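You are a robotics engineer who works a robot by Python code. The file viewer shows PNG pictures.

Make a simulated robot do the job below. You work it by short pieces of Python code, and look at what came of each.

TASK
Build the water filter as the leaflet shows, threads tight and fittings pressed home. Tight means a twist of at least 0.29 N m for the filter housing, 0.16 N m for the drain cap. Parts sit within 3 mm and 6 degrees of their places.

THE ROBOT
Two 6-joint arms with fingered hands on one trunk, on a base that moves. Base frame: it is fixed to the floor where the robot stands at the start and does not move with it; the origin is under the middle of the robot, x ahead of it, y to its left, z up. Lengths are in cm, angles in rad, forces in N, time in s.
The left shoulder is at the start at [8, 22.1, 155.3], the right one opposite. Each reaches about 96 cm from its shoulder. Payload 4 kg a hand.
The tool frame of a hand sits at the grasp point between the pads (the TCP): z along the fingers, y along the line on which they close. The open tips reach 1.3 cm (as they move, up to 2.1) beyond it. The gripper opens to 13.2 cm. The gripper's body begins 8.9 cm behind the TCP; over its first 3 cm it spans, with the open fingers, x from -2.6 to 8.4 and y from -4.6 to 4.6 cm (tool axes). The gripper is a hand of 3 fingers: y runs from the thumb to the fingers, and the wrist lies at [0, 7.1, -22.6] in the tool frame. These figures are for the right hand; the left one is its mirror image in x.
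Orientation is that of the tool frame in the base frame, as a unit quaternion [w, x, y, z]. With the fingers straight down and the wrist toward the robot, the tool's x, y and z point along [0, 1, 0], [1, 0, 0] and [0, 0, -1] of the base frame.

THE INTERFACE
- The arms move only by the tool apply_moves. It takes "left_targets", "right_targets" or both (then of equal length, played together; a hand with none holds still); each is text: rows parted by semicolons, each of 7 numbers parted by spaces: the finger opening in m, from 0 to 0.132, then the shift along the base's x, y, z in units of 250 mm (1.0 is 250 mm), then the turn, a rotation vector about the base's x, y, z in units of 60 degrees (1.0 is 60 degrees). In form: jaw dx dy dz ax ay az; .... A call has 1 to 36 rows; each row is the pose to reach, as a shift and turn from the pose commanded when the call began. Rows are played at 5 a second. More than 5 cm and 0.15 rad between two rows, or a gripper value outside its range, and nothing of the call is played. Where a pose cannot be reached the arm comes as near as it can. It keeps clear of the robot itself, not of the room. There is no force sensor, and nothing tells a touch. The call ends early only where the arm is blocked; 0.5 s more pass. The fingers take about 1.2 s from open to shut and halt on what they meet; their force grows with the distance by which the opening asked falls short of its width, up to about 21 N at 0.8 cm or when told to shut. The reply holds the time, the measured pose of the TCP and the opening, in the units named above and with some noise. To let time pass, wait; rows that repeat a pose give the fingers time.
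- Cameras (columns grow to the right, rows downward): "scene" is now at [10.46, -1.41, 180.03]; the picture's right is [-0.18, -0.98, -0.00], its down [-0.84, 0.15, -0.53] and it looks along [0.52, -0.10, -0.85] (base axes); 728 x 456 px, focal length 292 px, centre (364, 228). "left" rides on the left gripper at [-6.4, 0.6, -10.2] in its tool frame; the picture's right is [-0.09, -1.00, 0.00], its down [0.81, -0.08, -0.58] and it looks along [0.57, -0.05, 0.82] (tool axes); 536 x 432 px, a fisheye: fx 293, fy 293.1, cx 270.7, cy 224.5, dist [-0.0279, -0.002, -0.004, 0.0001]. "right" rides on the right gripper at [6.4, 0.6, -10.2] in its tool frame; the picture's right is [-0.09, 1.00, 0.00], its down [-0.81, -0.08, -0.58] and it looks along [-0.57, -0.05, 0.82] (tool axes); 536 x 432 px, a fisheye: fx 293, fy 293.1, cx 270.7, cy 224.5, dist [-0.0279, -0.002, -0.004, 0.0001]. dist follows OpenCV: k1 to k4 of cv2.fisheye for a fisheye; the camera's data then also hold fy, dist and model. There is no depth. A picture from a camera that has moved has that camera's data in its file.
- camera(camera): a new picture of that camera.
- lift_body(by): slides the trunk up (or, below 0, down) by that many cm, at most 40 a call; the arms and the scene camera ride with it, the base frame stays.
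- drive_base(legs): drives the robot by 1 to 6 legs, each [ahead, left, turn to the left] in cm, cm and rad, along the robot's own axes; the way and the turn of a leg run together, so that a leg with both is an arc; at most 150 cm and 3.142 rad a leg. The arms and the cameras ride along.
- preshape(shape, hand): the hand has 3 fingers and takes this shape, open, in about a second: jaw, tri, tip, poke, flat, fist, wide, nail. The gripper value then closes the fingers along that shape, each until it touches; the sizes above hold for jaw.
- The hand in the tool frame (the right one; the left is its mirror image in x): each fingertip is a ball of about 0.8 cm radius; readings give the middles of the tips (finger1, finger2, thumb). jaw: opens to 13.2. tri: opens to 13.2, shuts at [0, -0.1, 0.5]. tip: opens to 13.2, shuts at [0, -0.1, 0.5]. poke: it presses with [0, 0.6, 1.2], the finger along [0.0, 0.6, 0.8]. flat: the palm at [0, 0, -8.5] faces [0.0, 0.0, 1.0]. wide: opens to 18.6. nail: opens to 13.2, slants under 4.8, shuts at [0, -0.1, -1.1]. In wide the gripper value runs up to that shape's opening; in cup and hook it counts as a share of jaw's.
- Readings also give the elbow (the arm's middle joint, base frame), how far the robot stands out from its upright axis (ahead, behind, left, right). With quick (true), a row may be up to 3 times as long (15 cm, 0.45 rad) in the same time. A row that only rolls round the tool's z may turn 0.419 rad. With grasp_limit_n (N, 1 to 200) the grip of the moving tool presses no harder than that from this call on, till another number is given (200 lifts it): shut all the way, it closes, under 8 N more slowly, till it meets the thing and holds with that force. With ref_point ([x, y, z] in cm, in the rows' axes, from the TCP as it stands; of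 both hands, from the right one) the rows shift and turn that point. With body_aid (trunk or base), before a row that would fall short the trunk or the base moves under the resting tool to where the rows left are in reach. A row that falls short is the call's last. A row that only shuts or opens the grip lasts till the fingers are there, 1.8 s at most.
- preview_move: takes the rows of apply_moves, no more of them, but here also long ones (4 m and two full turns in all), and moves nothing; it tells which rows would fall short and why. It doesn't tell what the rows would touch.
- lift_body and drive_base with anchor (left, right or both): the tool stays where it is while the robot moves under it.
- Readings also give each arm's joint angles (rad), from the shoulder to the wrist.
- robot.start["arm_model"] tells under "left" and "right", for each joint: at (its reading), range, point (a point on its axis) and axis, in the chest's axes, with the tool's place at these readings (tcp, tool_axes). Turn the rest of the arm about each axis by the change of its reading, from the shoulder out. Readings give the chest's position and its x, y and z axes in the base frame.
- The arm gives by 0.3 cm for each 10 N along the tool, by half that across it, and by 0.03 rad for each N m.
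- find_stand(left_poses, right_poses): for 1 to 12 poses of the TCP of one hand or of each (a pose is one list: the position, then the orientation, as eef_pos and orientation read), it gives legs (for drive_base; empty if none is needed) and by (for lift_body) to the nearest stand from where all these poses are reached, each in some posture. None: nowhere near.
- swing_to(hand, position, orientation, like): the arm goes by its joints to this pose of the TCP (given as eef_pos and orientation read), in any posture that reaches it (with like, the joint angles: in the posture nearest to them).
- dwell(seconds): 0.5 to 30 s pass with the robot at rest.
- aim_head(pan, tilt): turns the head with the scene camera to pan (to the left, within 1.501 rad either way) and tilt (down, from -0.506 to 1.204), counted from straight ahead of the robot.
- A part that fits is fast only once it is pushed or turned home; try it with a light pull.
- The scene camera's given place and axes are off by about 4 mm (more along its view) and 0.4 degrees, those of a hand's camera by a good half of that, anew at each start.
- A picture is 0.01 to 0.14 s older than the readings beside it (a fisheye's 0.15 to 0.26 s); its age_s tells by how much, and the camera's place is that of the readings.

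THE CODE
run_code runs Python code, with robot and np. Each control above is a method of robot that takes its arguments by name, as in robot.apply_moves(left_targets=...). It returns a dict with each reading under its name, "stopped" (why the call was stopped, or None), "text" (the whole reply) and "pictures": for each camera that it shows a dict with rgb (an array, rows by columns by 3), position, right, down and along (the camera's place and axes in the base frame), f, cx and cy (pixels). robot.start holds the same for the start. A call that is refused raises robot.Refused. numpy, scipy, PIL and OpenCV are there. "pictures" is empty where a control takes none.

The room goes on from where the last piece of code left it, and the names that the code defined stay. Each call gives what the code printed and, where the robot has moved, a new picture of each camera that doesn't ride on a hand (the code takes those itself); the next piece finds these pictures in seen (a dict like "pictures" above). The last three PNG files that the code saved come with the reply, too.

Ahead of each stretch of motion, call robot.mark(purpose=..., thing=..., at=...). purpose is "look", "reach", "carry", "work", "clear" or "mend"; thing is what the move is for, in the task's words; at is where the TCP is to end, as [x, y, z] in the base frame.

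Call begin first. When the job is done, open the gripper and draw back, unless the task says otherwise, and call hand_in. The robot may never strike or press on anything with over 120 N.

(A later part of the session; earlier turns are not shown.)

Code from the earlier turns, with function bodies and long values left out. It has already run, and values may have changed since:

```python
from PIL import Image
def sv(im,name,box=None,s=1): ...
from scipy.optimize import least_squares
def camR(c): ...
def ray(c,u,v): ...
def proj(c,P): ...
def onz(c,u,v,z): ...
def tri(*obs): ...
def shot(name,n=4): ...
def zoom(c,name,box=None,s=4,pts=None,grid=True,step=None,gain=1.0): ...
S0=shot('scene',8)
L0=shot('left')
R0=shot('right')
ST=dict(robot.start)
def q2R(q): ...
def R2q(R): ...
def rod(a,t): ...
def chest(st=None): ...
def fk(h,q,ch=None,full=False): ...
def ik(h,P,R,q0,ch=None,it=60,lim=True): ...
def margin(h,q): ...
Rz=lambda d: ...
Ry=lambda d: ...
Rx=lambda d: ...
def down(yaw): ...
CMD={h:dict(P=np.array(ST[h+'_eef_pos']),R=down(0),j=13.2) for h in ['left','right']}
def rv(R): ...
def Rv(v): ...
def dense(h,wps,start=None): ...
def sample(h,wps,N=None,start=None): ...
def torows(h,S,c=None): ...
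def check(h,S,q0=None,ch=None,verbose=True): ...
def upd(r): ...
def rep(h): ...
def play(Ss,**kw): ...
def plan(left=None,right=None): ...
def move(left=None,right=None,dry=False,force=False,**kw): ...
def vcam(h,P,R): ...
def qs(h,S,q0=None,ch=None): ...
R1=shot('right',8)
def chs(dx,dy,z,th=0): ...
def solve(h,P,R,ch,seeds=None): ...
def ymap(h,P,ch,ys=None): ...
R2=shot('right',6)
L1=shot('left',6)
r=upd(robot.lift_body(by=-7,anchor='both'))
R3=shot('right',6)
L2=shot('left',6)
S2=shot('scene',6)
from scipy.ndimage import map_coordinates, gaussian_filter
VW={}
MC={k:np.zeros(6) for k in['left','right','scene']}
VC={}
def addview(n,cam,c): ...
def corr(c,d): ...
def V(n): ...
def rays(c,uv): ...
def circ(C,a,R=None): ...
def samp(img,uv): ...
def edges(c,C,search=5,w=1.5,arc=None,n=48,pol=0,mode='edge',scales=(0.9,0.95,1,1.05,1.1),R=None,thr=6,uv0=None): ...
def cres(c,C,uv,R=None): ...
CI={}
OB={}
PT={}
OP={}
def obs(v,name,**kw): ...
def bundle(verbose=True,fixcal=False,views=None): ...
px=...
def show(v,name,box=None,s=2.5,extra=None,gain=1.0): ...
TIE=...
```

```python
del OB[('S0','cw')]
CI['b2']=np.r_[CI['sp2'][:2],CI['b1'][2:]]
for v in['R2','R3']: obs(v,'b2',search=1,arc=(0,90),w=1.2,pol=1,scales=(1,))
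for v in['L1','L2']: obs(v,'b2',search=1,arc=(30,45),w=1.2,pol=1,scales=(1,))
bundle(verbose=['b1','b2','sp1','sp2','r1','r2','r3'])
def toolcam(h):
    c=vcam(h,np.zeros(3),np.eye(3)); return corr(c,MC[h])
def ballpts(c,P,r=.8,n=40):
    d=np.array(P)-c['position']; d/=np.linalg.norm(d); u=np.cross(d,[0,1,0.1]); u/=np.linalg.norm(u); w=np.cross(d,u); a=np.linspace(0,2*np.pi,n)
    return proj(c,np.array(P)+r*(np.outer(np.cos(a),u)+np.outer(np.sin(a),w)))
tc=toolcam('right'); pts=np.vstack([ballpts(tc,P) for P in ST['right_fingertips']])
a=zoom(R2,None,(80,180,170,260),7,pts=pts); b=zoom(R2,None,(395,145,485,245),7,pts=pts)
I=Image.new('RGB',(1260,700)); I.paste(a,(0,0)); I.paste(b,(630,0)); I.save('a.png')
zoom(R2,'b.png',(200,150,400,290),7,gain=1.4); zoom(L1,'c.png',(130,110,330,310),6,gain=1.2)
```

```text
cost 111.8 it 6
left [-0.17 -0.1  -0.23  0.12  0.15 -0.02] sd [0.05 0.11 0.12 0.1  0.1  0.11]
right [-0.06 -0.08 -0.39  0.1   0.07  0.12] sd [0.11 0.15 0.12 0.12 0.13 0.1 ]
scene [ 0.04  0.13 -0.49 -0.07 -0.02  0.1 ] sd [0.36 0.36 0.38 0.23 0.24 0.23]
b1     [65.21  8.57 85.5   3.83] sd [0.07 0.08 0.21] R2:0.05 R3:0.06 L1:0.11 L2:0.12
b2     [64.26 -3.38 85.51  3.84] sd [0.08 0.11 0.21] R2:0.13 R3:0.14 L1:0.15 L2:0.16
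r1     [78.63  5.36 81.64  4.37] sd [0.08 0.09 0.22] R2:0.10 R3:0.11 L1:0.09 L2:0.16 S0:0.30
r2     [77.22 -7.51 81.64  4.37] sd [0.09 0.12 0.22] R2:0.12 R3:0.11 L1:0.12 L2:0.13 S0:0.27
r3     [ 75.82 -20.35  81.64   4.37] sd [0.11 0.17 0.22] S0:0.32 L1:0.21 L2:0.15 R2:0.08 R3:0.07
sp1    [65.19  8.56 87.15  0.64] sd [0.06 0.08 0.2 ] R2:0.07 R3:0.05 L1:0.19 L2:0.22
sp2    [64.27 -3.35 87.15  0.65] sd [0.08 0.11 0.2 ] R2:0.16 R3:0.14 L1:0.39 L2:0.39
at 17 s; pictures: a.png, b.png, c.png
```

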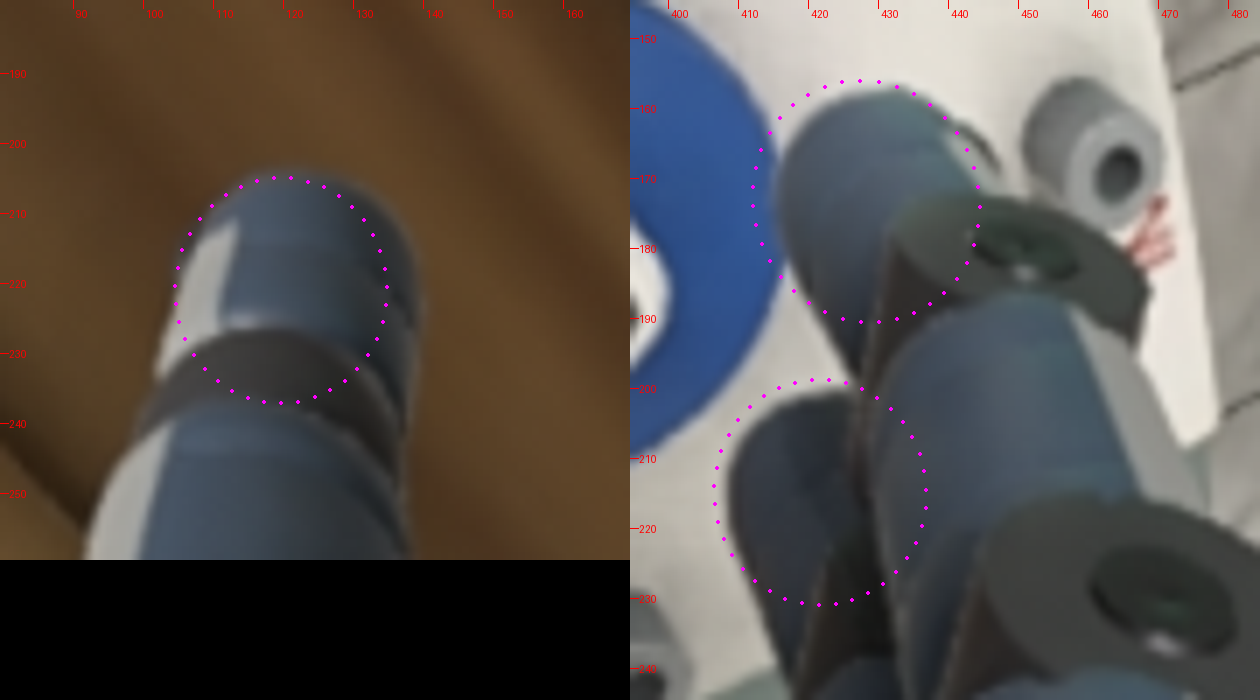

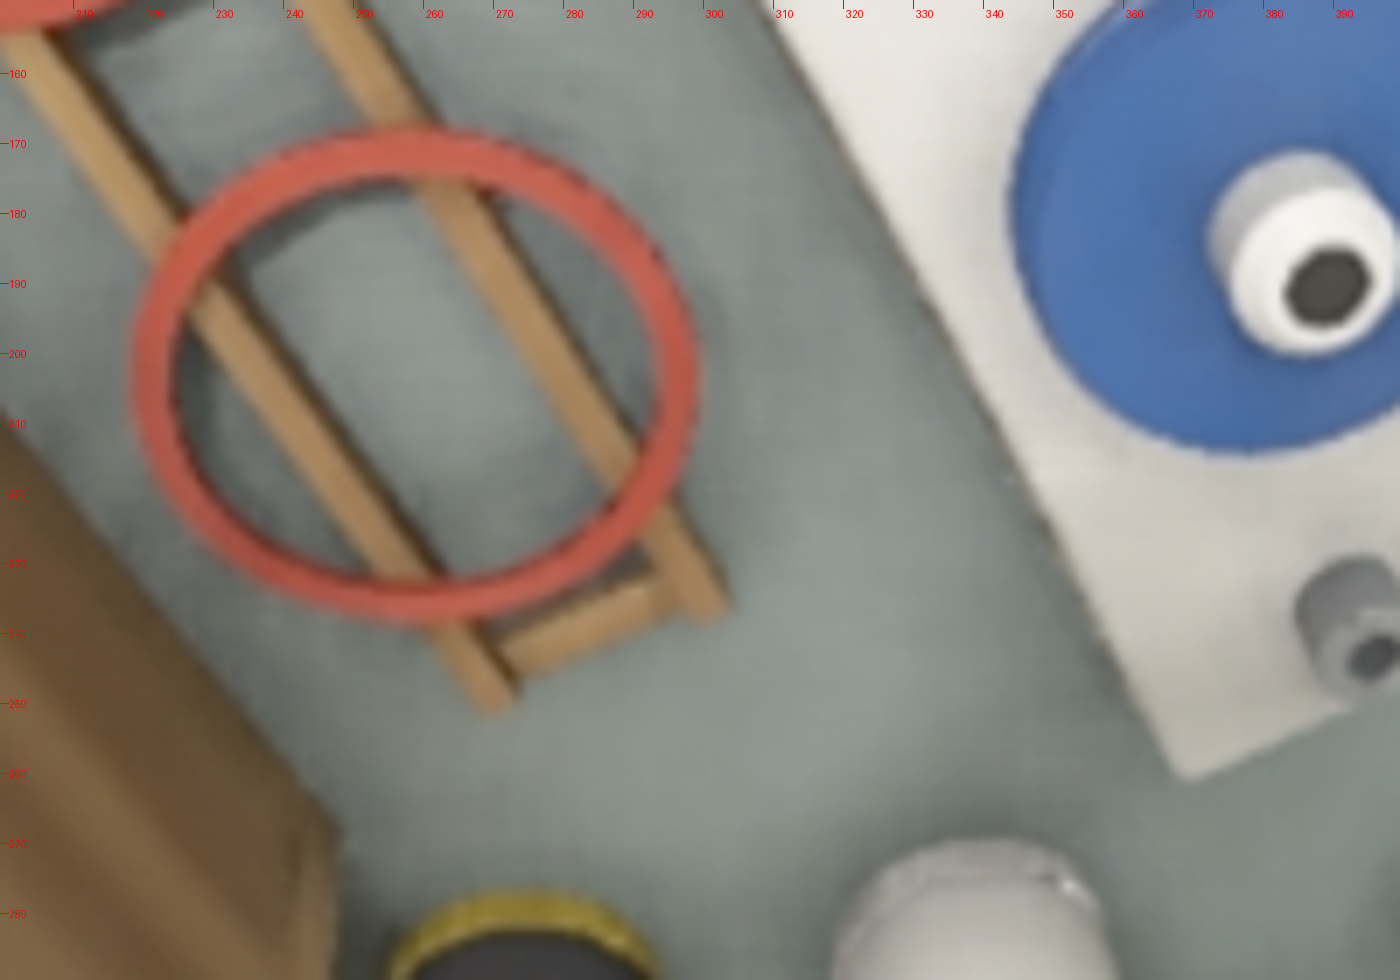

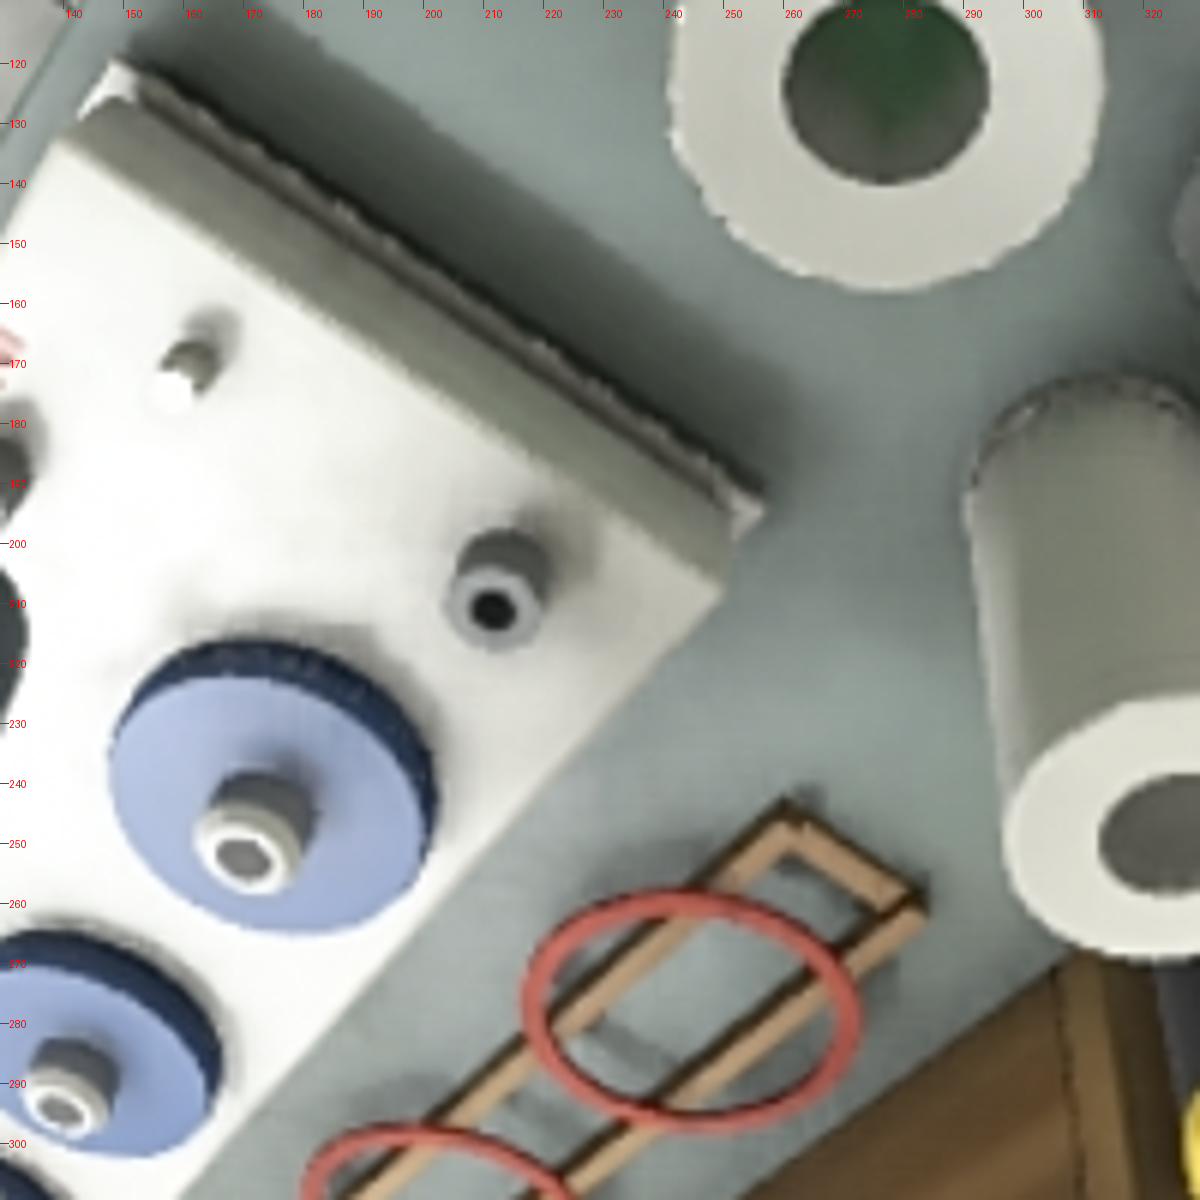

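```python
def addpt(n,**o):
    PT[n]=tri(*[(V(v),*q) for v,q in o.items()])[0]
    for v,q in o.items(): OP[(v,n)]=q
addpt('plBL',R2=(368.7,261.3),L1=(250,208.3))
addpt('crB',R2=(248.3,268),L1=(309,267.5)) if False else None
addpt('rail1',R2=(304.3,236),L1=(260.3,244))
addpt('plFL',L1=(138,133),L0=(392,27.5),S0=(280.7,276.7))
addpt('tblL',L0=(324,247),S0=(204.5,292))
bundle(verbose=['plBL','rail1','plFL','tblL','r1'])
for z in [80.3,80.6]:
    print(z,'crate',onz(V('R2'),248.3,268,z),onz(V('R2'),200,208,z),onz(V('R2'),61,12,z),'L',onz(V('L1'),306,270,z),onz(V('L1'),253,309.5,z))
# cartridge bottom rims: radius and height
def fitz(v,n,r0,z0,**kw):
    C=np.r_[CI[n][:2],z0,r0]; q=edges(V(v),C,**kw)
    f=least_squares(lambda x:cres(V(v),np.r_[CI[n][:2],x],q),[z0,r0],loss='soft_l1',f_scale=.3); return f.x,np.sqrt(np.median(f.fun**2)),q
print('green top outer',fitz('L1','cg',2.9,92.64,search=1,arc=(0,100))[:2])
print('white bottom',fitz('R2','cw',2.9,80.6,search=2,arc=(180,70))[:2],fitz('L0','cw',2.9,80.6,search=2,arc=(180,70))[:2])
print('black bottom',fitz('R2','ck',2.9,80.6,search=2,arc=(180,70))[:2])
print('boss bottom',fitz('L1','b1',3.83,84.2,search=1,arc=(180,70),pol=1)[:2])
```

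```text
cost 121.3 it 7
left [-0.17 -0.12 -0.23  0.1   0.16 -0.  ] sd [0.05 0.11 0.12 0.1  0.09 0.11]
right [-0.07 -0.09 -0.39  0.1   0.06  0.12] sd [0.11 0.15 0.12 0.12 0.13 0.1 ]
scene [-0.02  0.12 -0.41 -0.06  0.01  0.01] sd [0.36 0.36 0.38 0.23 0.23 0.22]
r1     [78.64  5.35 81.61  4.38] sd [0.08 0.09 0.21] R2:0.11 R3:0.10 L1:0.09 L2:0.15 S0:0.30
plBL   [71.17 18.89 84.05] sd [0.08 0.09 0.22] R2:0.2 L1:0.2
plFL   [54.31 20.23 84.25] sd [0.1  0.09 0.27] L1:0.5 L0:0.4 S0:0.2
rail1  [76.87 12.69 80.91] sd [0.1  0.1  0.24] R2:0.2 L1:0.2
tblL   [55.01 47.31 80.  ] sd [0.14 0.29 0.4 ] L0:0.3 S0:1.9
80.3 crate [86.62 13.41 80.3 ] [85.29  1.95 80.3 ] [ 81.9 -29.9  80.3] L [86.52 12.03 80.3 ] [85.08 -2.06 80.3 ]
80.6 crate [86.42 13.19 80.6 ] [85.11  1.85 80.6 ] [ 81.76 -29.68  80.6 ] L [86.31 12.24 80.6 ] [84.89 -1.73 80.6 ]
green top outer (array([92.75,  2.9 ]), np.float64(0.28506749213236793))
white bottom (array([79.99,  2.72]), np.float64(0.09520764749101834)) (array([81.03,  3.03]), np.float64(0.847302994506542))
black bottom (array([81.19,  2.85]), np.float64(0.09074092777928452))
boss bottom (array([84.05,  3.96]), np.float64(0.08582947887710199))
at 17 s; pictures: none, as the robot has not moved
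```

```python
CMD['right']['P']=CMD['right']['P']+np.array([.05,.16,.17]); CMD['left']['P']=CMD['left']['P']+np.array([-.12,.04,.2])
YR=145
r1=CI['r1']
robot.mark(purpose='reach',thing='O-ring',at=[78.6,5.35,82.8])
move(right=[dict(P=[r1[0]-.6,r1[1],90],R=down(YR),j=10.5,b=3),dict(P=[r1[0],r1[1],85.3],v=2.5)])
print(ST['right_fingertips'])
addview('R4','right',shot('right',4)); zoom(VW['R4'][1],'a.png',None,2.5)
```

```text
right at [78.75  5.34 85.28] off [ 0.11 -0.01 -0.02] rot off deg [0.1  0.05 0.03] grip 10.43 q [-0.58  0.61  0.71 -0.72 -1.14 -1.7 ]
[[1.12, 6.04, 0.54], [-1.2, 6.08, 0.45], [0.0, -6.11, 0.43]]
at 19 s; pictures: scene, a.png
```

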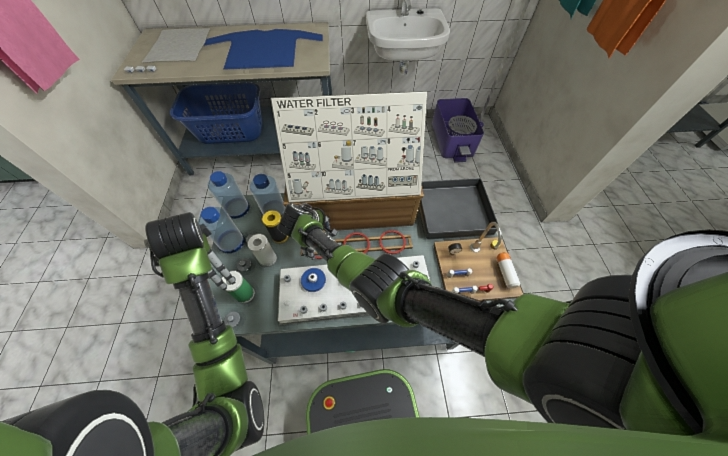

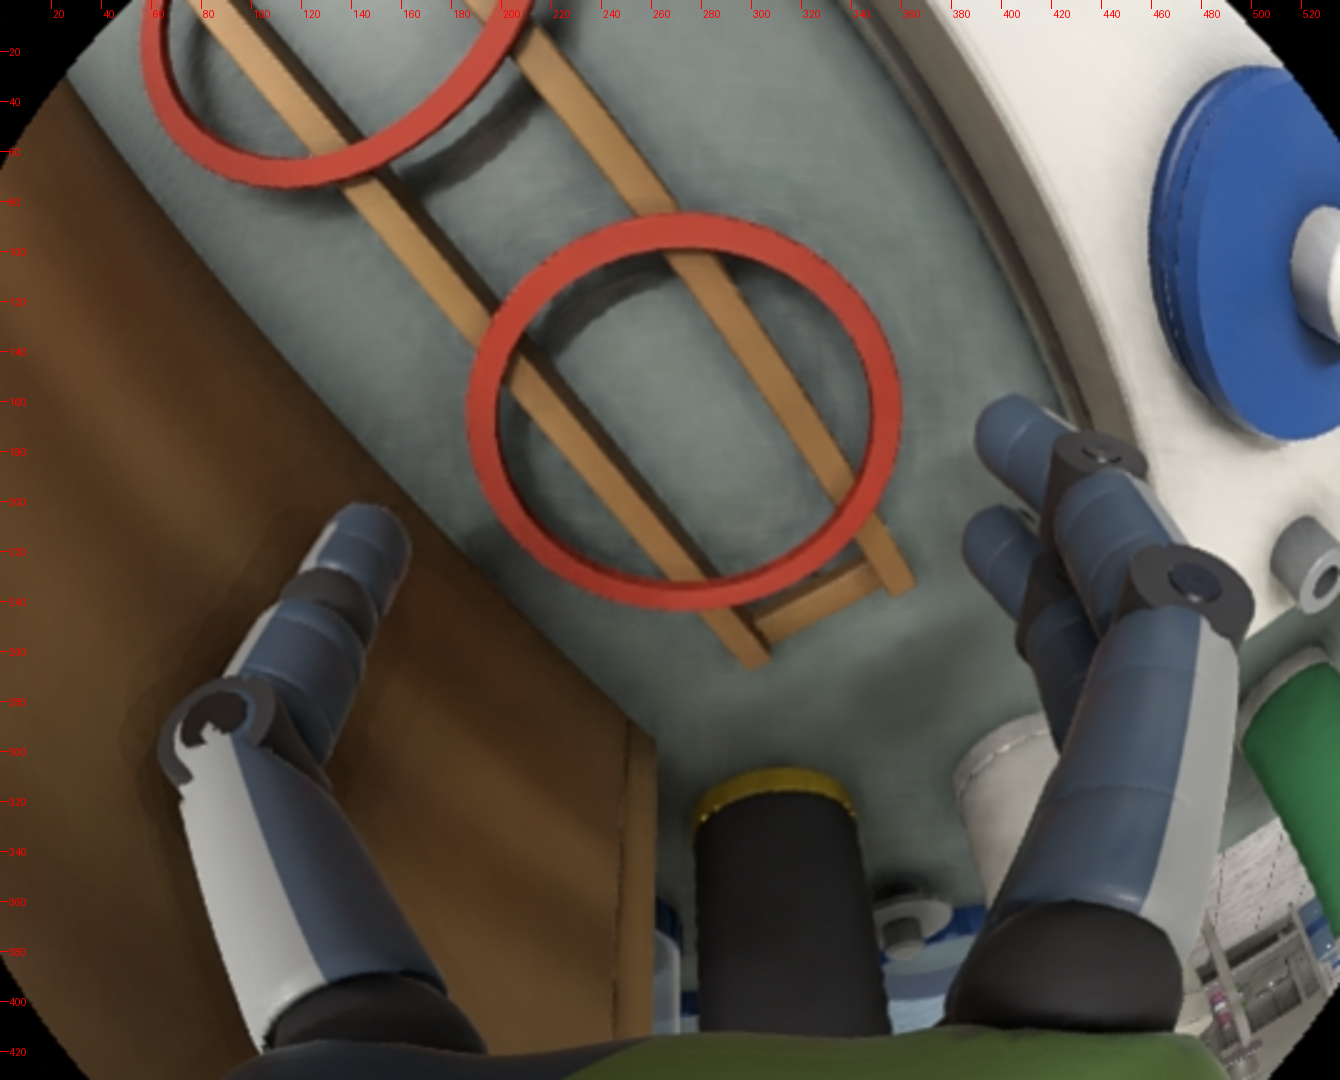

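```python
tc=toolcam('right')
def onx(c,u,v,x): o,d=ray(c,u,v); return o+d*(x-o[0])/d[0]
for n,u,v,x in [('knuckle face centre',86,285,1.1),('knuckle outer',63,298,1.1),('knuckle outer x0',63,298,0.),('open: centre',96,282,1.1),('open outer',74,296,1.1),('finger knuckle',477,232,2.2),('finger outer',501,242,2.2),('distal',440,182,2.1),('distal outer',458,187,2.1)]: print(n,onx(tc,u,v,x))
obs('R4','r1',mode='red',w=10,search=2,scales=(1,)); obs('R4','r2',mode='red',w=10,search=2,scales=(1,)); obs('R4','pg',search=3,pol=1); 
addpt('crB',R2=(248.3,268),R4=(263,295.5))
bundle(verbose=['r1','r2','r3','crB','pg','sp1','sp2'])
for u,v in [(263,295.5),(200,238.5),(120,148),(26,29)]: print(onz(V('R4'),u,v,PT['crB'][2]))
zoom(VW['R4'][1],'a.png',(40,180,200,340),7,gain=1.6); zoom(VW['R4'][1],'b.png',(170,60,400,290),5,gain=1.3)
```

```text
knuckle face centre [ 1.1  -5.98 -5.06]
knuckle outer [ 1.1  -6.74 -5.7 ]
knuckle outer x0 [ 0.   -8.18 -4.76]
open: centre [ 1.1  -5.6  -4.92]
open outer [ 1.1  -6.27 -5.58]
finger knuckle [ 2.2   5.94 -5.2 ]
finger outer [ 2.2   6.54 -5.75]
distal [ 2.1   6.34 -2.06]
distal outer [ 2.1   6.94 -2.48]
cost 127.5 it 5
left [-0.17 -0.17 -0.19  0.1   0.17  0.  ] sd [0.05 0.1  0.12 0.09 0.09 0.11]
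right [-0.11 -0.16 -0.39  0.1   0.05  0.11] sd [0.09 0.13 0.12 0.11 0.12 0.1 ]
scene [-0.01  0.14 -0.53 -0.07  0.04  0.01] sd [0.36 0.36 0.36 0.23 0.23 0.22]
pg     [67.03 16.72 85.56  0.48] sd [0.06 0.06 0.17] R2:0.09 R3:0.09 L1:0.07 L2:0.07 R4:0.21
r1     [78.68  5.3  81.46  4.39] sd [0.08 0.08 0.18] R2:0.09 R3:0.09 L1:0.10 L2:0.16 S0:0.31 R4:0.10
r2     [77.27 -7.59 81.46  4.39] sd [0.09 0.11 0.18] R2:0.11 R3:0.11 L1:0.12 L2:0.16 S0:0.25 R4:0.16
r3     [ 75.86 -20.48  81.46   4.39] sd [0.11 0.14 0.18] S0:0.25 L1:0.22 L2:0.17 R2:0.08 R3:0.08
sp1    [65.19  8.52 86.99  0.64] sd [0.06 0.07 0.17] R2:0.06 R3:0.05 L1:0.20 L2:0.23
sp2    [64.27 -3.43 86.99  0.65] sd [0.08 0.09 0.17] R2:0.17 R3:0.14 L1:0.39 L2:0.40
crB    [87.1  13.94 79.43] sd [0.58 0.64 0.81] R2:0.4 R4:0.2
[87.09 13.96 79.43]
[86.52  6.48 79.43]
[85.32 -1.96 79.43]
[ 83.99 -14.51  79.43]
at 19 s; pictures: a.png, b.png
```

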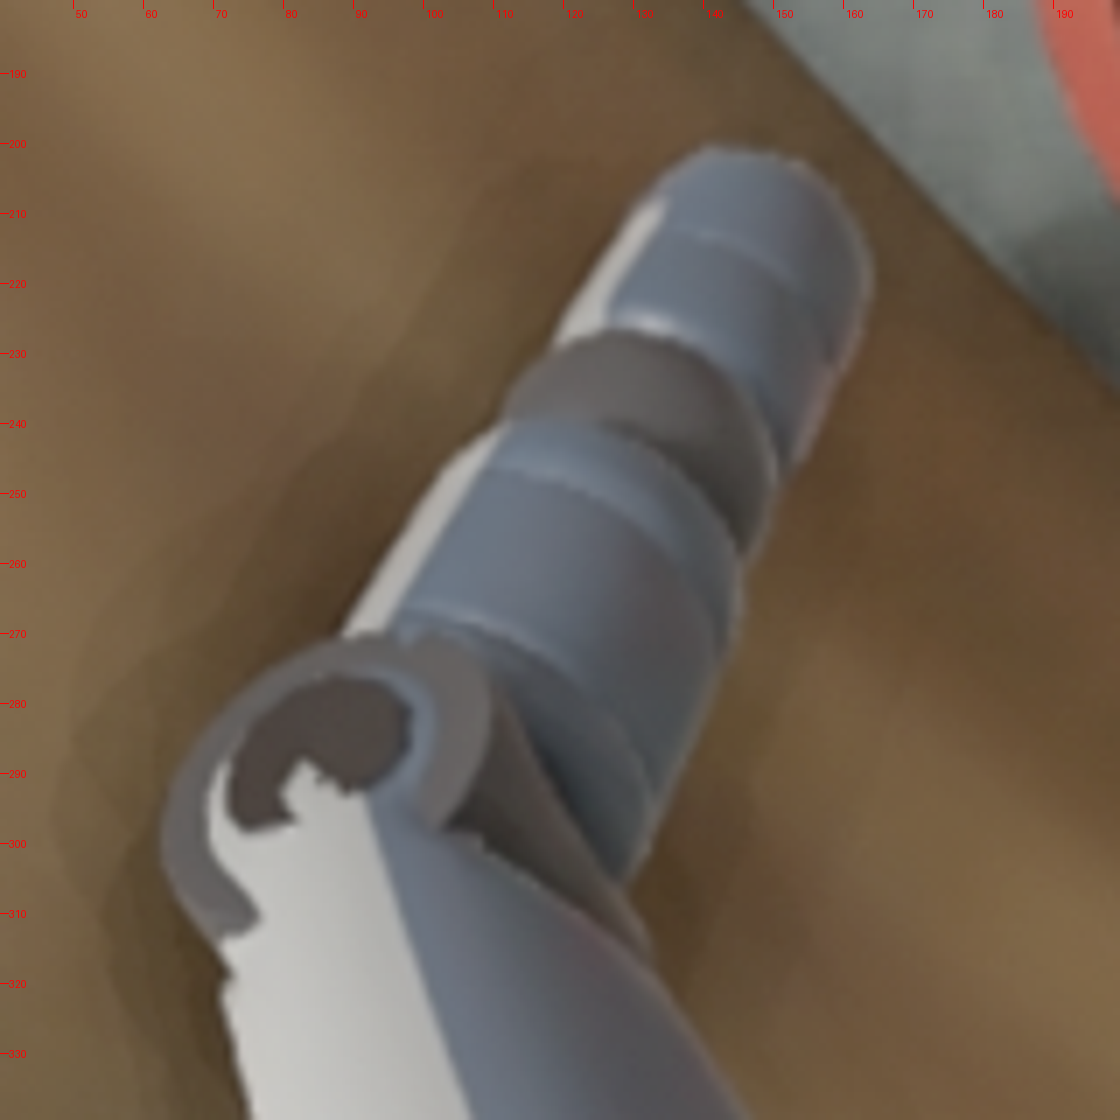

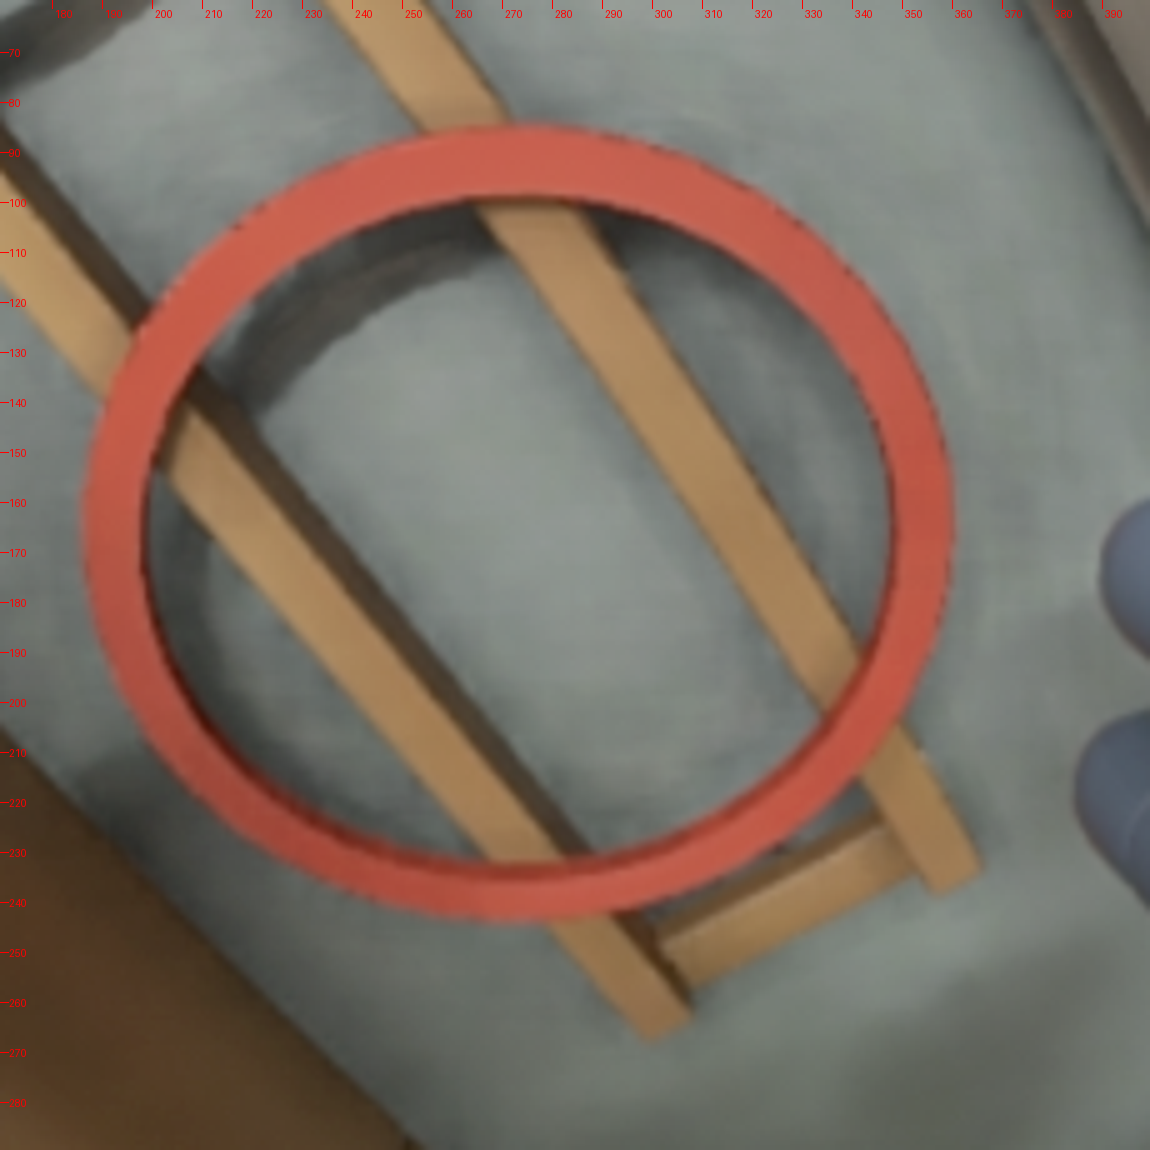

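```python
c=V('R4'); r1=CI['r1']
def fitc(c,C,free,**kw):
    q=edges(c,C,**kw); C=np.array(C,float)
    def f(x): D=C.copy(); D[free]=x; return cres(c,D,q)
    s=least_squares(f,C[free],loss='soft_l1',f_scale=.3); C[free]=s.x; return C,len(q),np.sqrt(np.median(s.fun**2))
print('top outer far',fitc(c,np.r_[r1[:2],81.62,4.73],[2,3],search=0,scales=(1,),w=2,arc=(0,95)))
print('top inner near',fitc(c,np.r_[r1[:2],81.62,4.04],[2,3],search=0,scales=(1,),w=2,arc=(180,70)))
print('bottom inner far',fitc(c,np.r_[r1[:2],81.3,4.04],[2],search=0,scales=(1,),w=1.5,arc=(0,60),pol=-1))
print('top inner far',fitc(c,np.r_[r1[:2],81.62,4.04],[2],search=0,scales=(1,),w=1.5,arc=(0,60),pol=1))
# rail: top edge and foot of the same side
for zr in [81.25]:
  for (ut,vt),(ub,vb) in [((240.5,185),(247.5,185)),((262.5,210),(268.7,210))]:
    T=onz(c,ut,vt,zr); n=np.array([.994,-.108,0]); o,d=ray(c,ub,vb); print(T,o+d*((T-o)@n)/(d@n))
img=c['rgb'].astype(float); 
for v in (185,210): print(v,[(u,int(img[v,u,0])) for u in range(234 if v==185 else 256,254 if v==185 else 276)])
```

```text
top outer far (array([78.68,  5.3 , 81.58,  4.71]), 48, np.float64(0.09175281678462123))
top inner near (array([78.68,  5.3 , 81.62,  4.07]), 48, np.float64(0.1679798607491991))
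bottom inner far (array([78.68,  5.3 , 81.3 ,  4.04]), 46, np.float64(0.11760936854887084))
top inner far (array([78.68,  5.3 , 81.66,  4.04]), 48, np.float64(0.09869650524823975))
[80.59  4.74 81.25] [80.65  5.3  80.37]
[80.75  6.77 81.25] [80.82  7.4  80.42]
185 [(234, 150), (235, 150), (236, 150), (237, 149), (238, 148), (239, 148), (240, 147), (241, 146), (242, 145), (243, 135), (244, 111), (245, 83), (246, 63), (247, 54), (248, 52), (249, 53), (250, 51), (251, 54), (252, 66), (253, 80)]
210 [(256, 142), (257, 142), (258, 144), (259, 142), (260, 143), (261, 143), (262, 144), (263, 141), (264, 128), (265, 95), (266, 69), (267, 55), (268, 52), (269, 50), (270, 48), (271, 49), (272, 56), (273, 76), (274, 86), (275, 88)]
at 19 s; pictures: none, as the robot has not moved
```

```python
r1=CI['r1']
move(right=[dict(P=[r1[0]-.04,r1[1],81.87],v=1.8)])
def grip(h,j,lim=None):
    c=CMD[h]; kw={} if lim is None else dict(grasp_limit_n=lim)
    r=play({h:[(c['P'],c['R'],j)]},**kw); print('tips',ST[h+'_fingertips']); return r
grip('right',7.5,8)
addview('R5','right',shot('right',3)); zoom(VW['R5'][1],'a.png',None,2.5)
```

```text
right at [78.79  5.42 81.68] off [ 0.15  0.12 -0.19] rot off deg [0.1  0.05 0.03] grip 10.41 q [-0.58  0.75  0.35 -0.81 -0.97 -1.52]
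right at [78.81  5.44 81.68] off [ 0.17  0.14 -0.19] rot off deg [0.1  0.05 0.03] grip 8.72 q [-0.58  0.75  0.35 -0.81 -0.97 -1.52]
tips [[1.19, 5.34, 0.52], [-1.2, 5.34, 0.49], [0.04, -5.17, 0.41]]
at 22 s; pictures: scene, a.png
```

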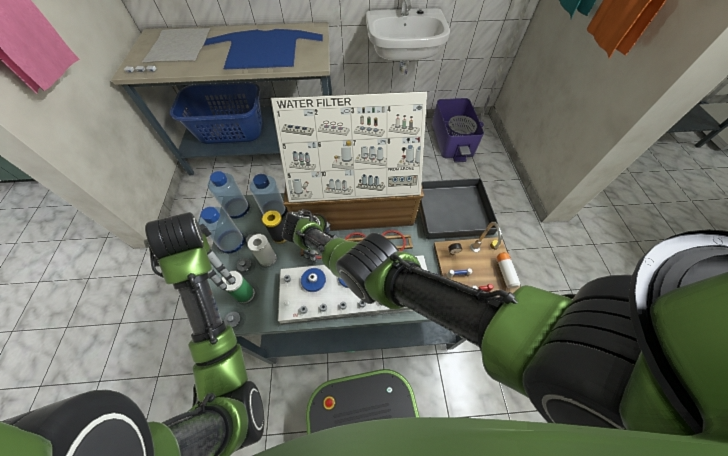

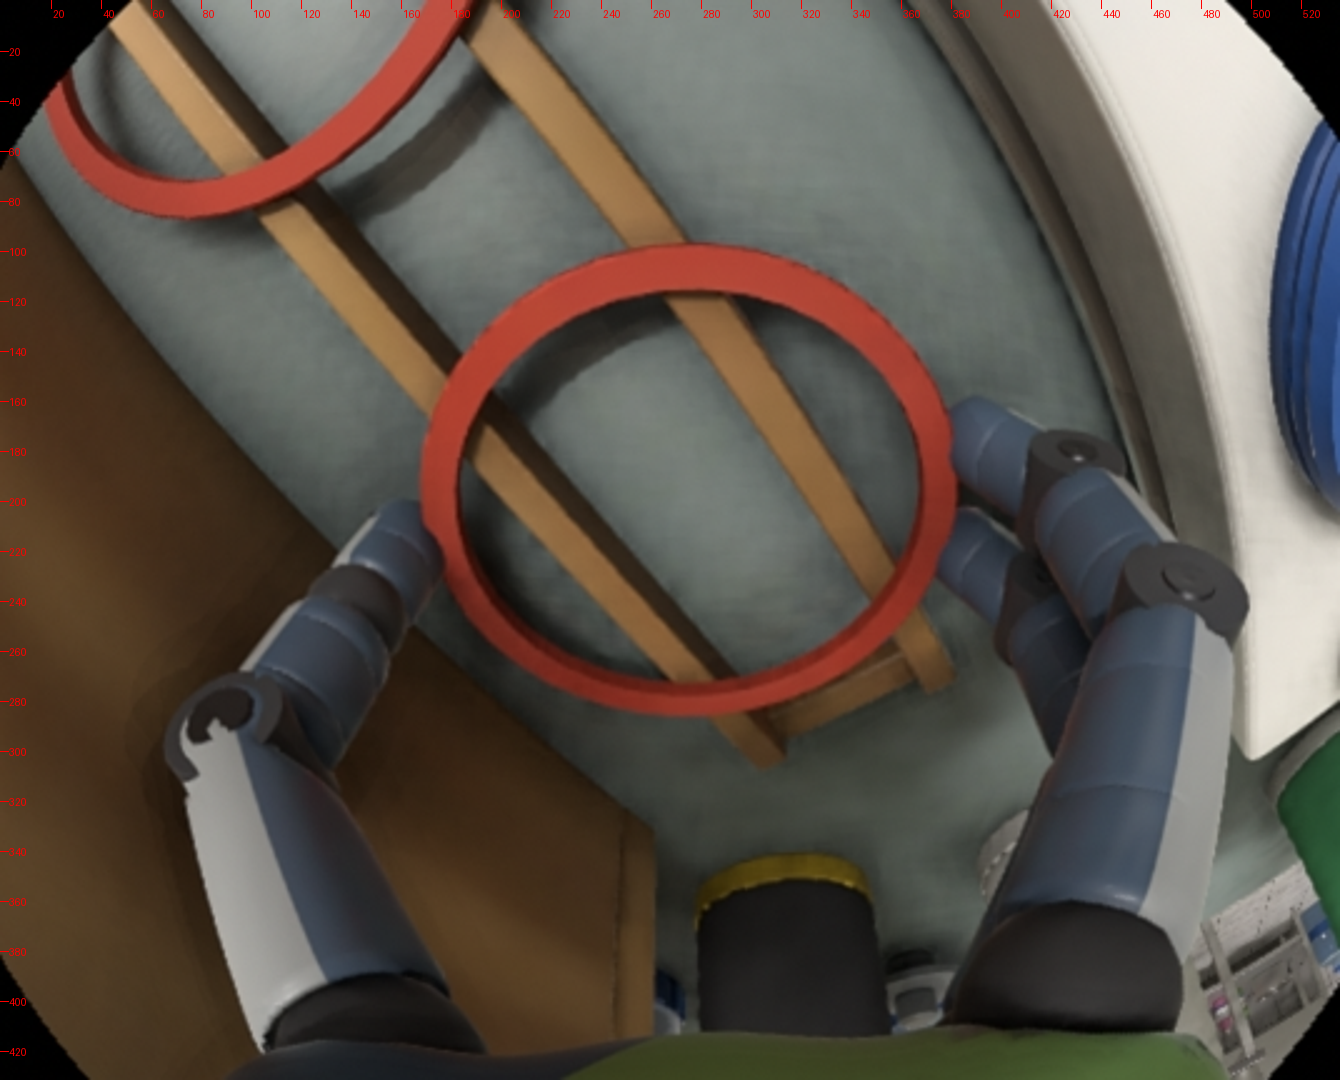

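```python
def tview(h,c):
    t=toolcam(h); t['rgb']=c['rgb']; return t
RUP=np.diag([1.,-1,-1])   # frame with z up, seen in tool axes
def upcam(h,c):
    t=tview(h,c); o=dict(t)
    for k in['position','right','down','along']: o[k]=RUP@t[k]
    return o
def ringfit(c,C0,tilt=True):
    C=np.array(C0,float); R=np.eye(3)
    for it,(sr,w) in enumerate([(12,3),(1,2),(0,1.5)]):
        if it==0:
            q=edges(c,np.r_[C[:2],C[2]-.17,4.39],mode='red',w=14,search=6,scales=(1,)); 
            s=least_squares(lambda x:cres(c,np.r_[x,4.39],q),C,loss='soft_l1'); C=s.x+[0,0,.17]; continue
        q1=edges(c,np.r_[C,4.71],search=0,scales=(1,),w=w+1,arc=(0,100),R=R); q2=edges(c,np.r_[C,4.05],search=0,scales=(1,),w=w+1,arc=(180,60),R=R)
        def f(x):
            R=Rv(np.radians(np.r_[x[3:],0])); return np.r_[cres(c,np.r_[x[:3],4.71],q1,R),cres(c,np.r_[x[:3],4.05],q2,R),x[3:]*(.05 if tilt else 30)]
        s=least_squares(f,np.r_[C,0,0],loss='soft_l1',f_scale=.3); C=s.x[:3]; R=Rv(np.radians(np.r_[s.x[3:],0]))
    return C,s.x[3:],np.sqrt(np.median(s.fun**2)),np.vstack([q1,q2])
u=upcam('right',VW['R5'][1]); print(ringfit(u,[0,0,-.2])[:3]); print(ringfit(u,[0,0,-.2],False)[:3])
print(ringfit(V('R5'),[78.7,5.3,81.6])[:3]); print(ringfit(V('R4'),[78.7,5.3,81.6])[:3])
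obs('R5','r2',mode='red',w=12,search=2,scales=(1,)); addpt('crB',R2=(248.3,268),R4=(263,295.5),R5=(262,332)); OP[('R5','plBL')]=(499.5,304)
bundle(verbose=['r1','r2','crB','plBL']); print({k:v for k,v in VC.items()})
```

```text
(array([ 0.16, -0.18, -0.13]), array([0.37, 0.29]), np.float64(0.13539652633353558))
(array([ 0.17, -0.18, -0.1 ]), array([0., 0.]), np.float64(0.18542303996305662))
(array([78.64,  5.34, 81.64]), array([-0.12, -0.48]), np.float64(0.13940338695409207))
(array([78.65,  5.28, 81.6 ]), array([-0.18, -0.35]), np.float64(0.10537602460770751))
cost 130.1 it 4
left [-0.17 -0.17 -0.19  0.1   0.17  0.  ] sd [0.05 0.1  0.12 0.09 0.09 0.11]
right [-0.1  -0.17 -0.39  0.1   0.04  0.11] sd [0.09 0.13 0.12 0.11 0.12 0.1 ]
scene [-0.01  0.14 -0.53 -0.07  0.04  0.01] sd [0.36 0.36 0.36 0.23 0.23 0.22]
r1     [78.68  5.3  81.46  4.39] sd [0.07 0.08 0.17] R2:0.09 R3:0.08 L1:0.10 L2:0.17 S0:0.31 R4:0.11
r2     [77.27 -7.59 81.47  4.39] sd [0.09 0.1  0.17] R2:0.11 R3:0.11 L1:0.12 L2:0.16 S0:0.25 R4:0.16 R5:0.19
crB    [86.55 13.33 80.2 ] sd [0.27 0.3  0.35] R2:0.5 R4:0.5 R5:0.2
plBL   [71.19 18.87 83.89] sd [0.07 0.09 0.17] R2:0.2 L1:0.2 R5:0.1
{'S0': array([-0.  ,  0.02, -0.02, -0.02,  0.01,  0.  ]), 'S2': array([0., 0., 0., 0., 0., 0.]), 'L0': array([-0.03, -0.02,  0.02,  0.01, -0.  , -0.05]), 'L1': array([ 0.05, -0.05, -0.02,  0.02,  0.02, -0.07]), 'L2': array([-0.04,  0.05, -0.02, -0.01,  0.02,  0.11]), 'R0': array([0., 0., 0., 0., 0., 0.]), 'R1': array([ 0.01, -0.  , -0.02,  0.03,  0.03,  0.01]), 'R2': array([ 0.  , -0.03, -0.01,  0.03,  0.02,  0.1 ]), 'R3': array([-0.02,  0.03,  0.07, -0.04, -0.06, -0.04]), 'R4': array([-0.01, -0.01, -0.08, -0.01, -0.  , -0.04]), 'R5': array([ 0.01, -0.  ,  0.01,  0.01,  0.02, -0.  ])}
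at 22 s; pictures: none, as the robot has not moved
```

```python
def headxy(i): return (CI['sp%d'%i][:2]+CI['b%d'%i][:2])/2
H=headxy(1); R=down(YR); off=R@np.array([.16,.18,0])
robot.mark(purpose='carry',thing='O-ring',at=[H[0],H[1],85.5])
P0=CMD['right']['P']
move(right=[dict(P=[P0[0]-.5,P0[1],89.8],v=3,b=2),dict(P=[H[0]-off[0],H[1]-off[1],89.8],b=2),dict(P=[H[0]-off[0],H[1]-off[1],86.7],v=2)])
addview('R6','right',shot('right',3))
def headfit(v,i):
    c=V(v); q1=obs(v,'sp%d'%i,search=5,pol=1,scales=(1,)); return q1
headfit('R6',1)
u=upcam('right',VW['R6'][1]); C,tl,e,q=ringfit(u,[.16,-.18,-.12]); print(C,tl,e)
show('R6','a.png',None,2.5,extra=q)
```

```text
right at [65.49  8.49 86.62] off [ 0.05 -0.06 -0.08] rot off deg [0.1  0.05 0.03] grip 8.7 q [-0.79  0.3   1.26 -0.69 -1.45 -1.7 ]
[ 0.13 -0.19 -0.13] [0.4  0.14] 0.11614042860608105
at 25 s; pictures: scene, a.png
```

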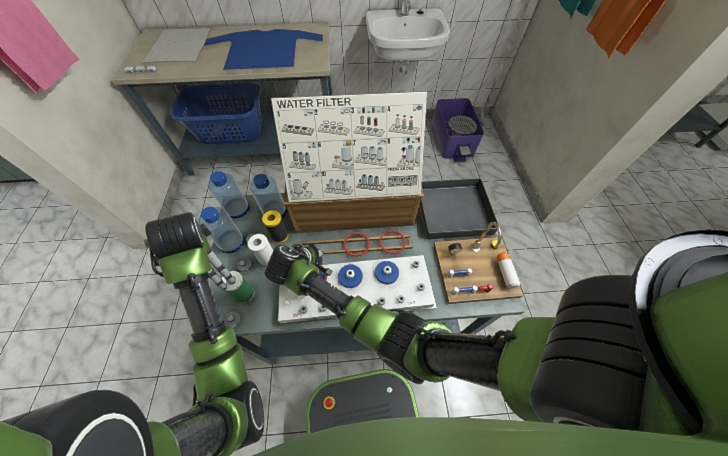

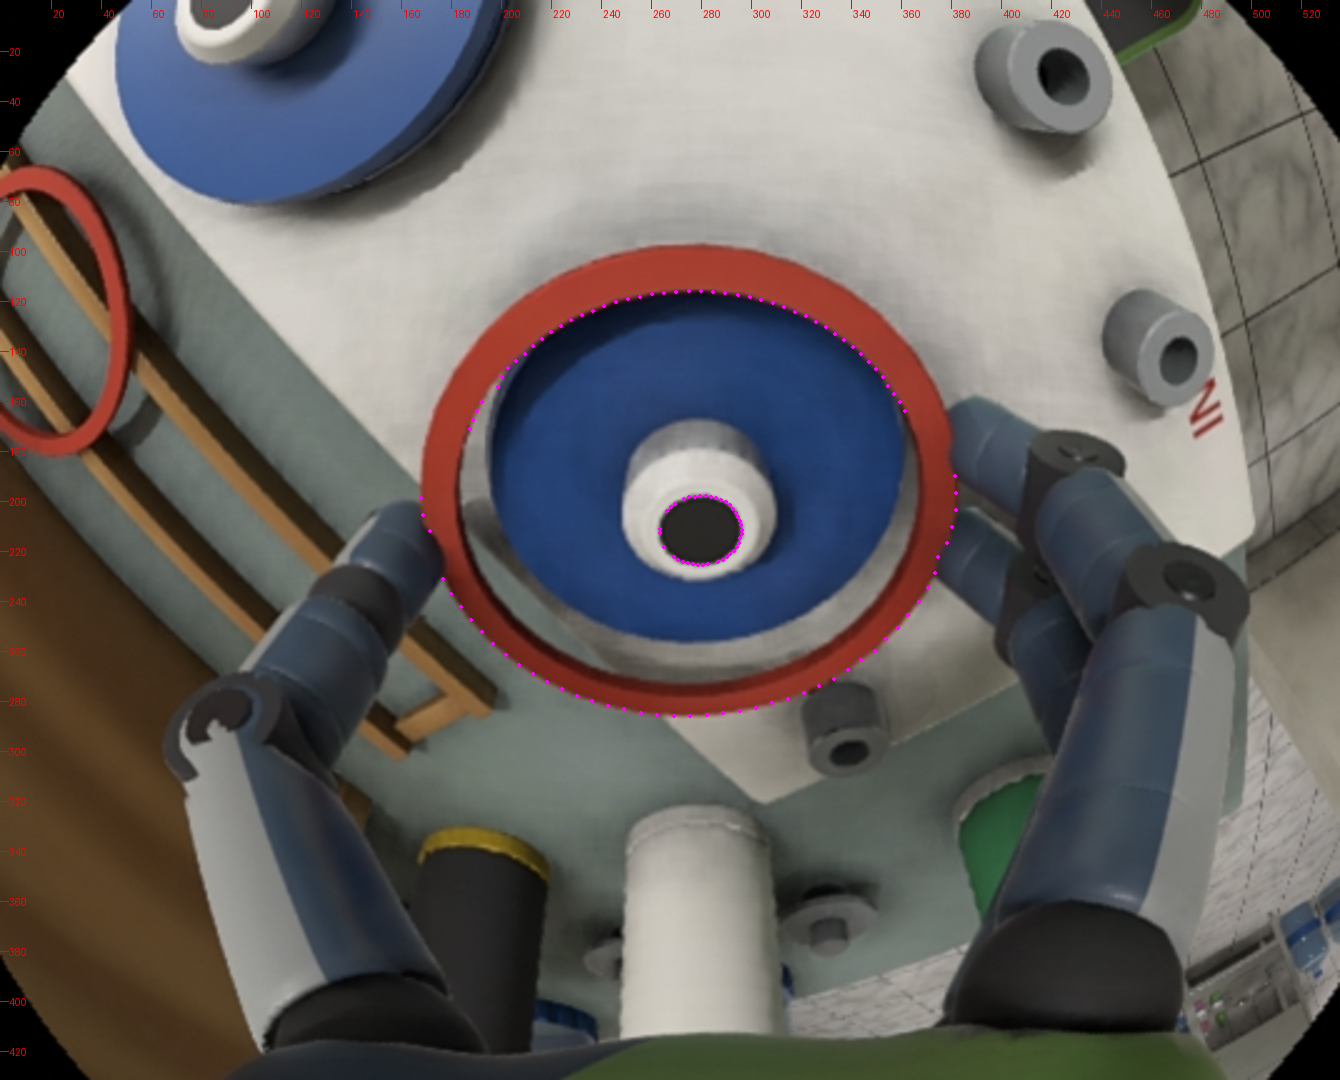

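```python
def toolpose(v):
    h=VW[v][0]; c=V(v); t=toolcam(h); R=camR(c)@camR(t).T; return np.array(c['position'])-R@t['position'],R
for n in['p1','p2','pg']: obs('R6',n,search=4,pol=1,scales=(1,))
obs('R6','b1',search=1,arc=(0,85),pol=1,scales=(1,)); obs('R6','b2',search=1,arc=(0,60),pol=1,scales=(1,)); OP[('R6','plBL')]=(306,320.5)
bundle(verbose=['b1','sp1','b2','sp2','p1','p2','pg','plBL'])
u=upcam('right',VW['R6'][1]); C,tl,e,q=ringfit(u,[.16,-.18,-.12])
P,R=toolpose('R6'); W=P+R@(RUP@C); print('tool',P,CMD['right']['P'],'ring',W,'head',headxy(1),'delta',headxy(1)-W[:2])
```

```text
cost 158.7 it 7
left [-0.17 -0.15 -0.21  0.1   0.19 -0.06] sd [0.05 0.1  0.12 0.09 0.09 0.1 ]
right [-0.11 -0.1  -0.38  0.1   0.08  0.06] sd [0.08 0.12 0.12 0.1  0.11 0.09]
scene [-0.01  0.13 -0.5  -0.06  0.03 -0.03] sd [0.36 0.35 0.35 0.23 0.23 0.22]
b1     [65.24  8.52 85.38  3.85] sd [0.06 0.07 0.17] R2:0.07 R3:0.08 L1:0.15 L2:0.13 R6:0.12
b2     [64.28 -3.46 85.38  3.86] sd [0.08 0.09 0.17] R2:0.11 R3:0.15 L1:0.15 L2:0.16 R6:0.07
p1     [55.97 12.22 85.61  0.5 ] sd [0.07 0.06 0.16] R2:0.11 R3:0.09 L1:0.17 L2:0.19 R6:0.29
p2     [55.51  6.25 85.61  0.5 ] sd [0.07 0.07 0.16] R2:0.12 R3:0.08 R6:0.23
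pg     [67.04 16.71 85.61  0.49] sd [0.06 0.06 0.16] R2:0.13 R3:0.11 L1:0.12 L2:0.11 R4:0.13 R6:0.13
sp1    [65.19  8.52 87.03  0.66] sd [0.06 0.07 0.16] R2:0.10 R3:0.11 L1:0.27 L2:0.30 R6:0.27
sp2    [64.3  -3.42 87.03  0.66] sd [0.08 0.09 0.16] R2:0.11 R3:0.09 L1:0.41 L2:0.42
plBL   [71.14 18.95 83.88] sd [0.07 0.08 0.17] R2:0.6 L1:0.8 R5:0.4 R6:1.3
tool [65.61  8.51 86.66] [65.44  8.55 86.7 ] ring [65.42  8.55 86.55] head [65.22  8.52] delta [-0.2  -0.03]
at 25 s; pictures: none, as the robot has not moved
```

```python
P0=CMD['right']['P']+np.array([-.19,-.03,0])
move(right=[dict(P=P0+[0,0,-.3],v=1,b=1),dict(P=[P0[0],P0[1],85.42],v=.7)])
addview('R7','right',shot('right',2))
u=upcam('right',VW['R7'][1]); C,tl,e,q=ringfit(u,[.16,-.18,-.12]); print(C,tl,e)
zoom(VW['R7'][1],'a.png',(120,60,450,330),4)
```

```text
right at [65.42  8.4  85.53] off [ 0.17 -0.12  0.11] rot off deg [0.1  0.05 0.03] grip 8.7 q [-0.79  0.29  1.23 -0.69 -1.42 -1.67]
[ 0.06 -0.19 -0.13] [0.5  0.35] 0.10519010410629853
at 26 s; pictures: scene, a.png
```

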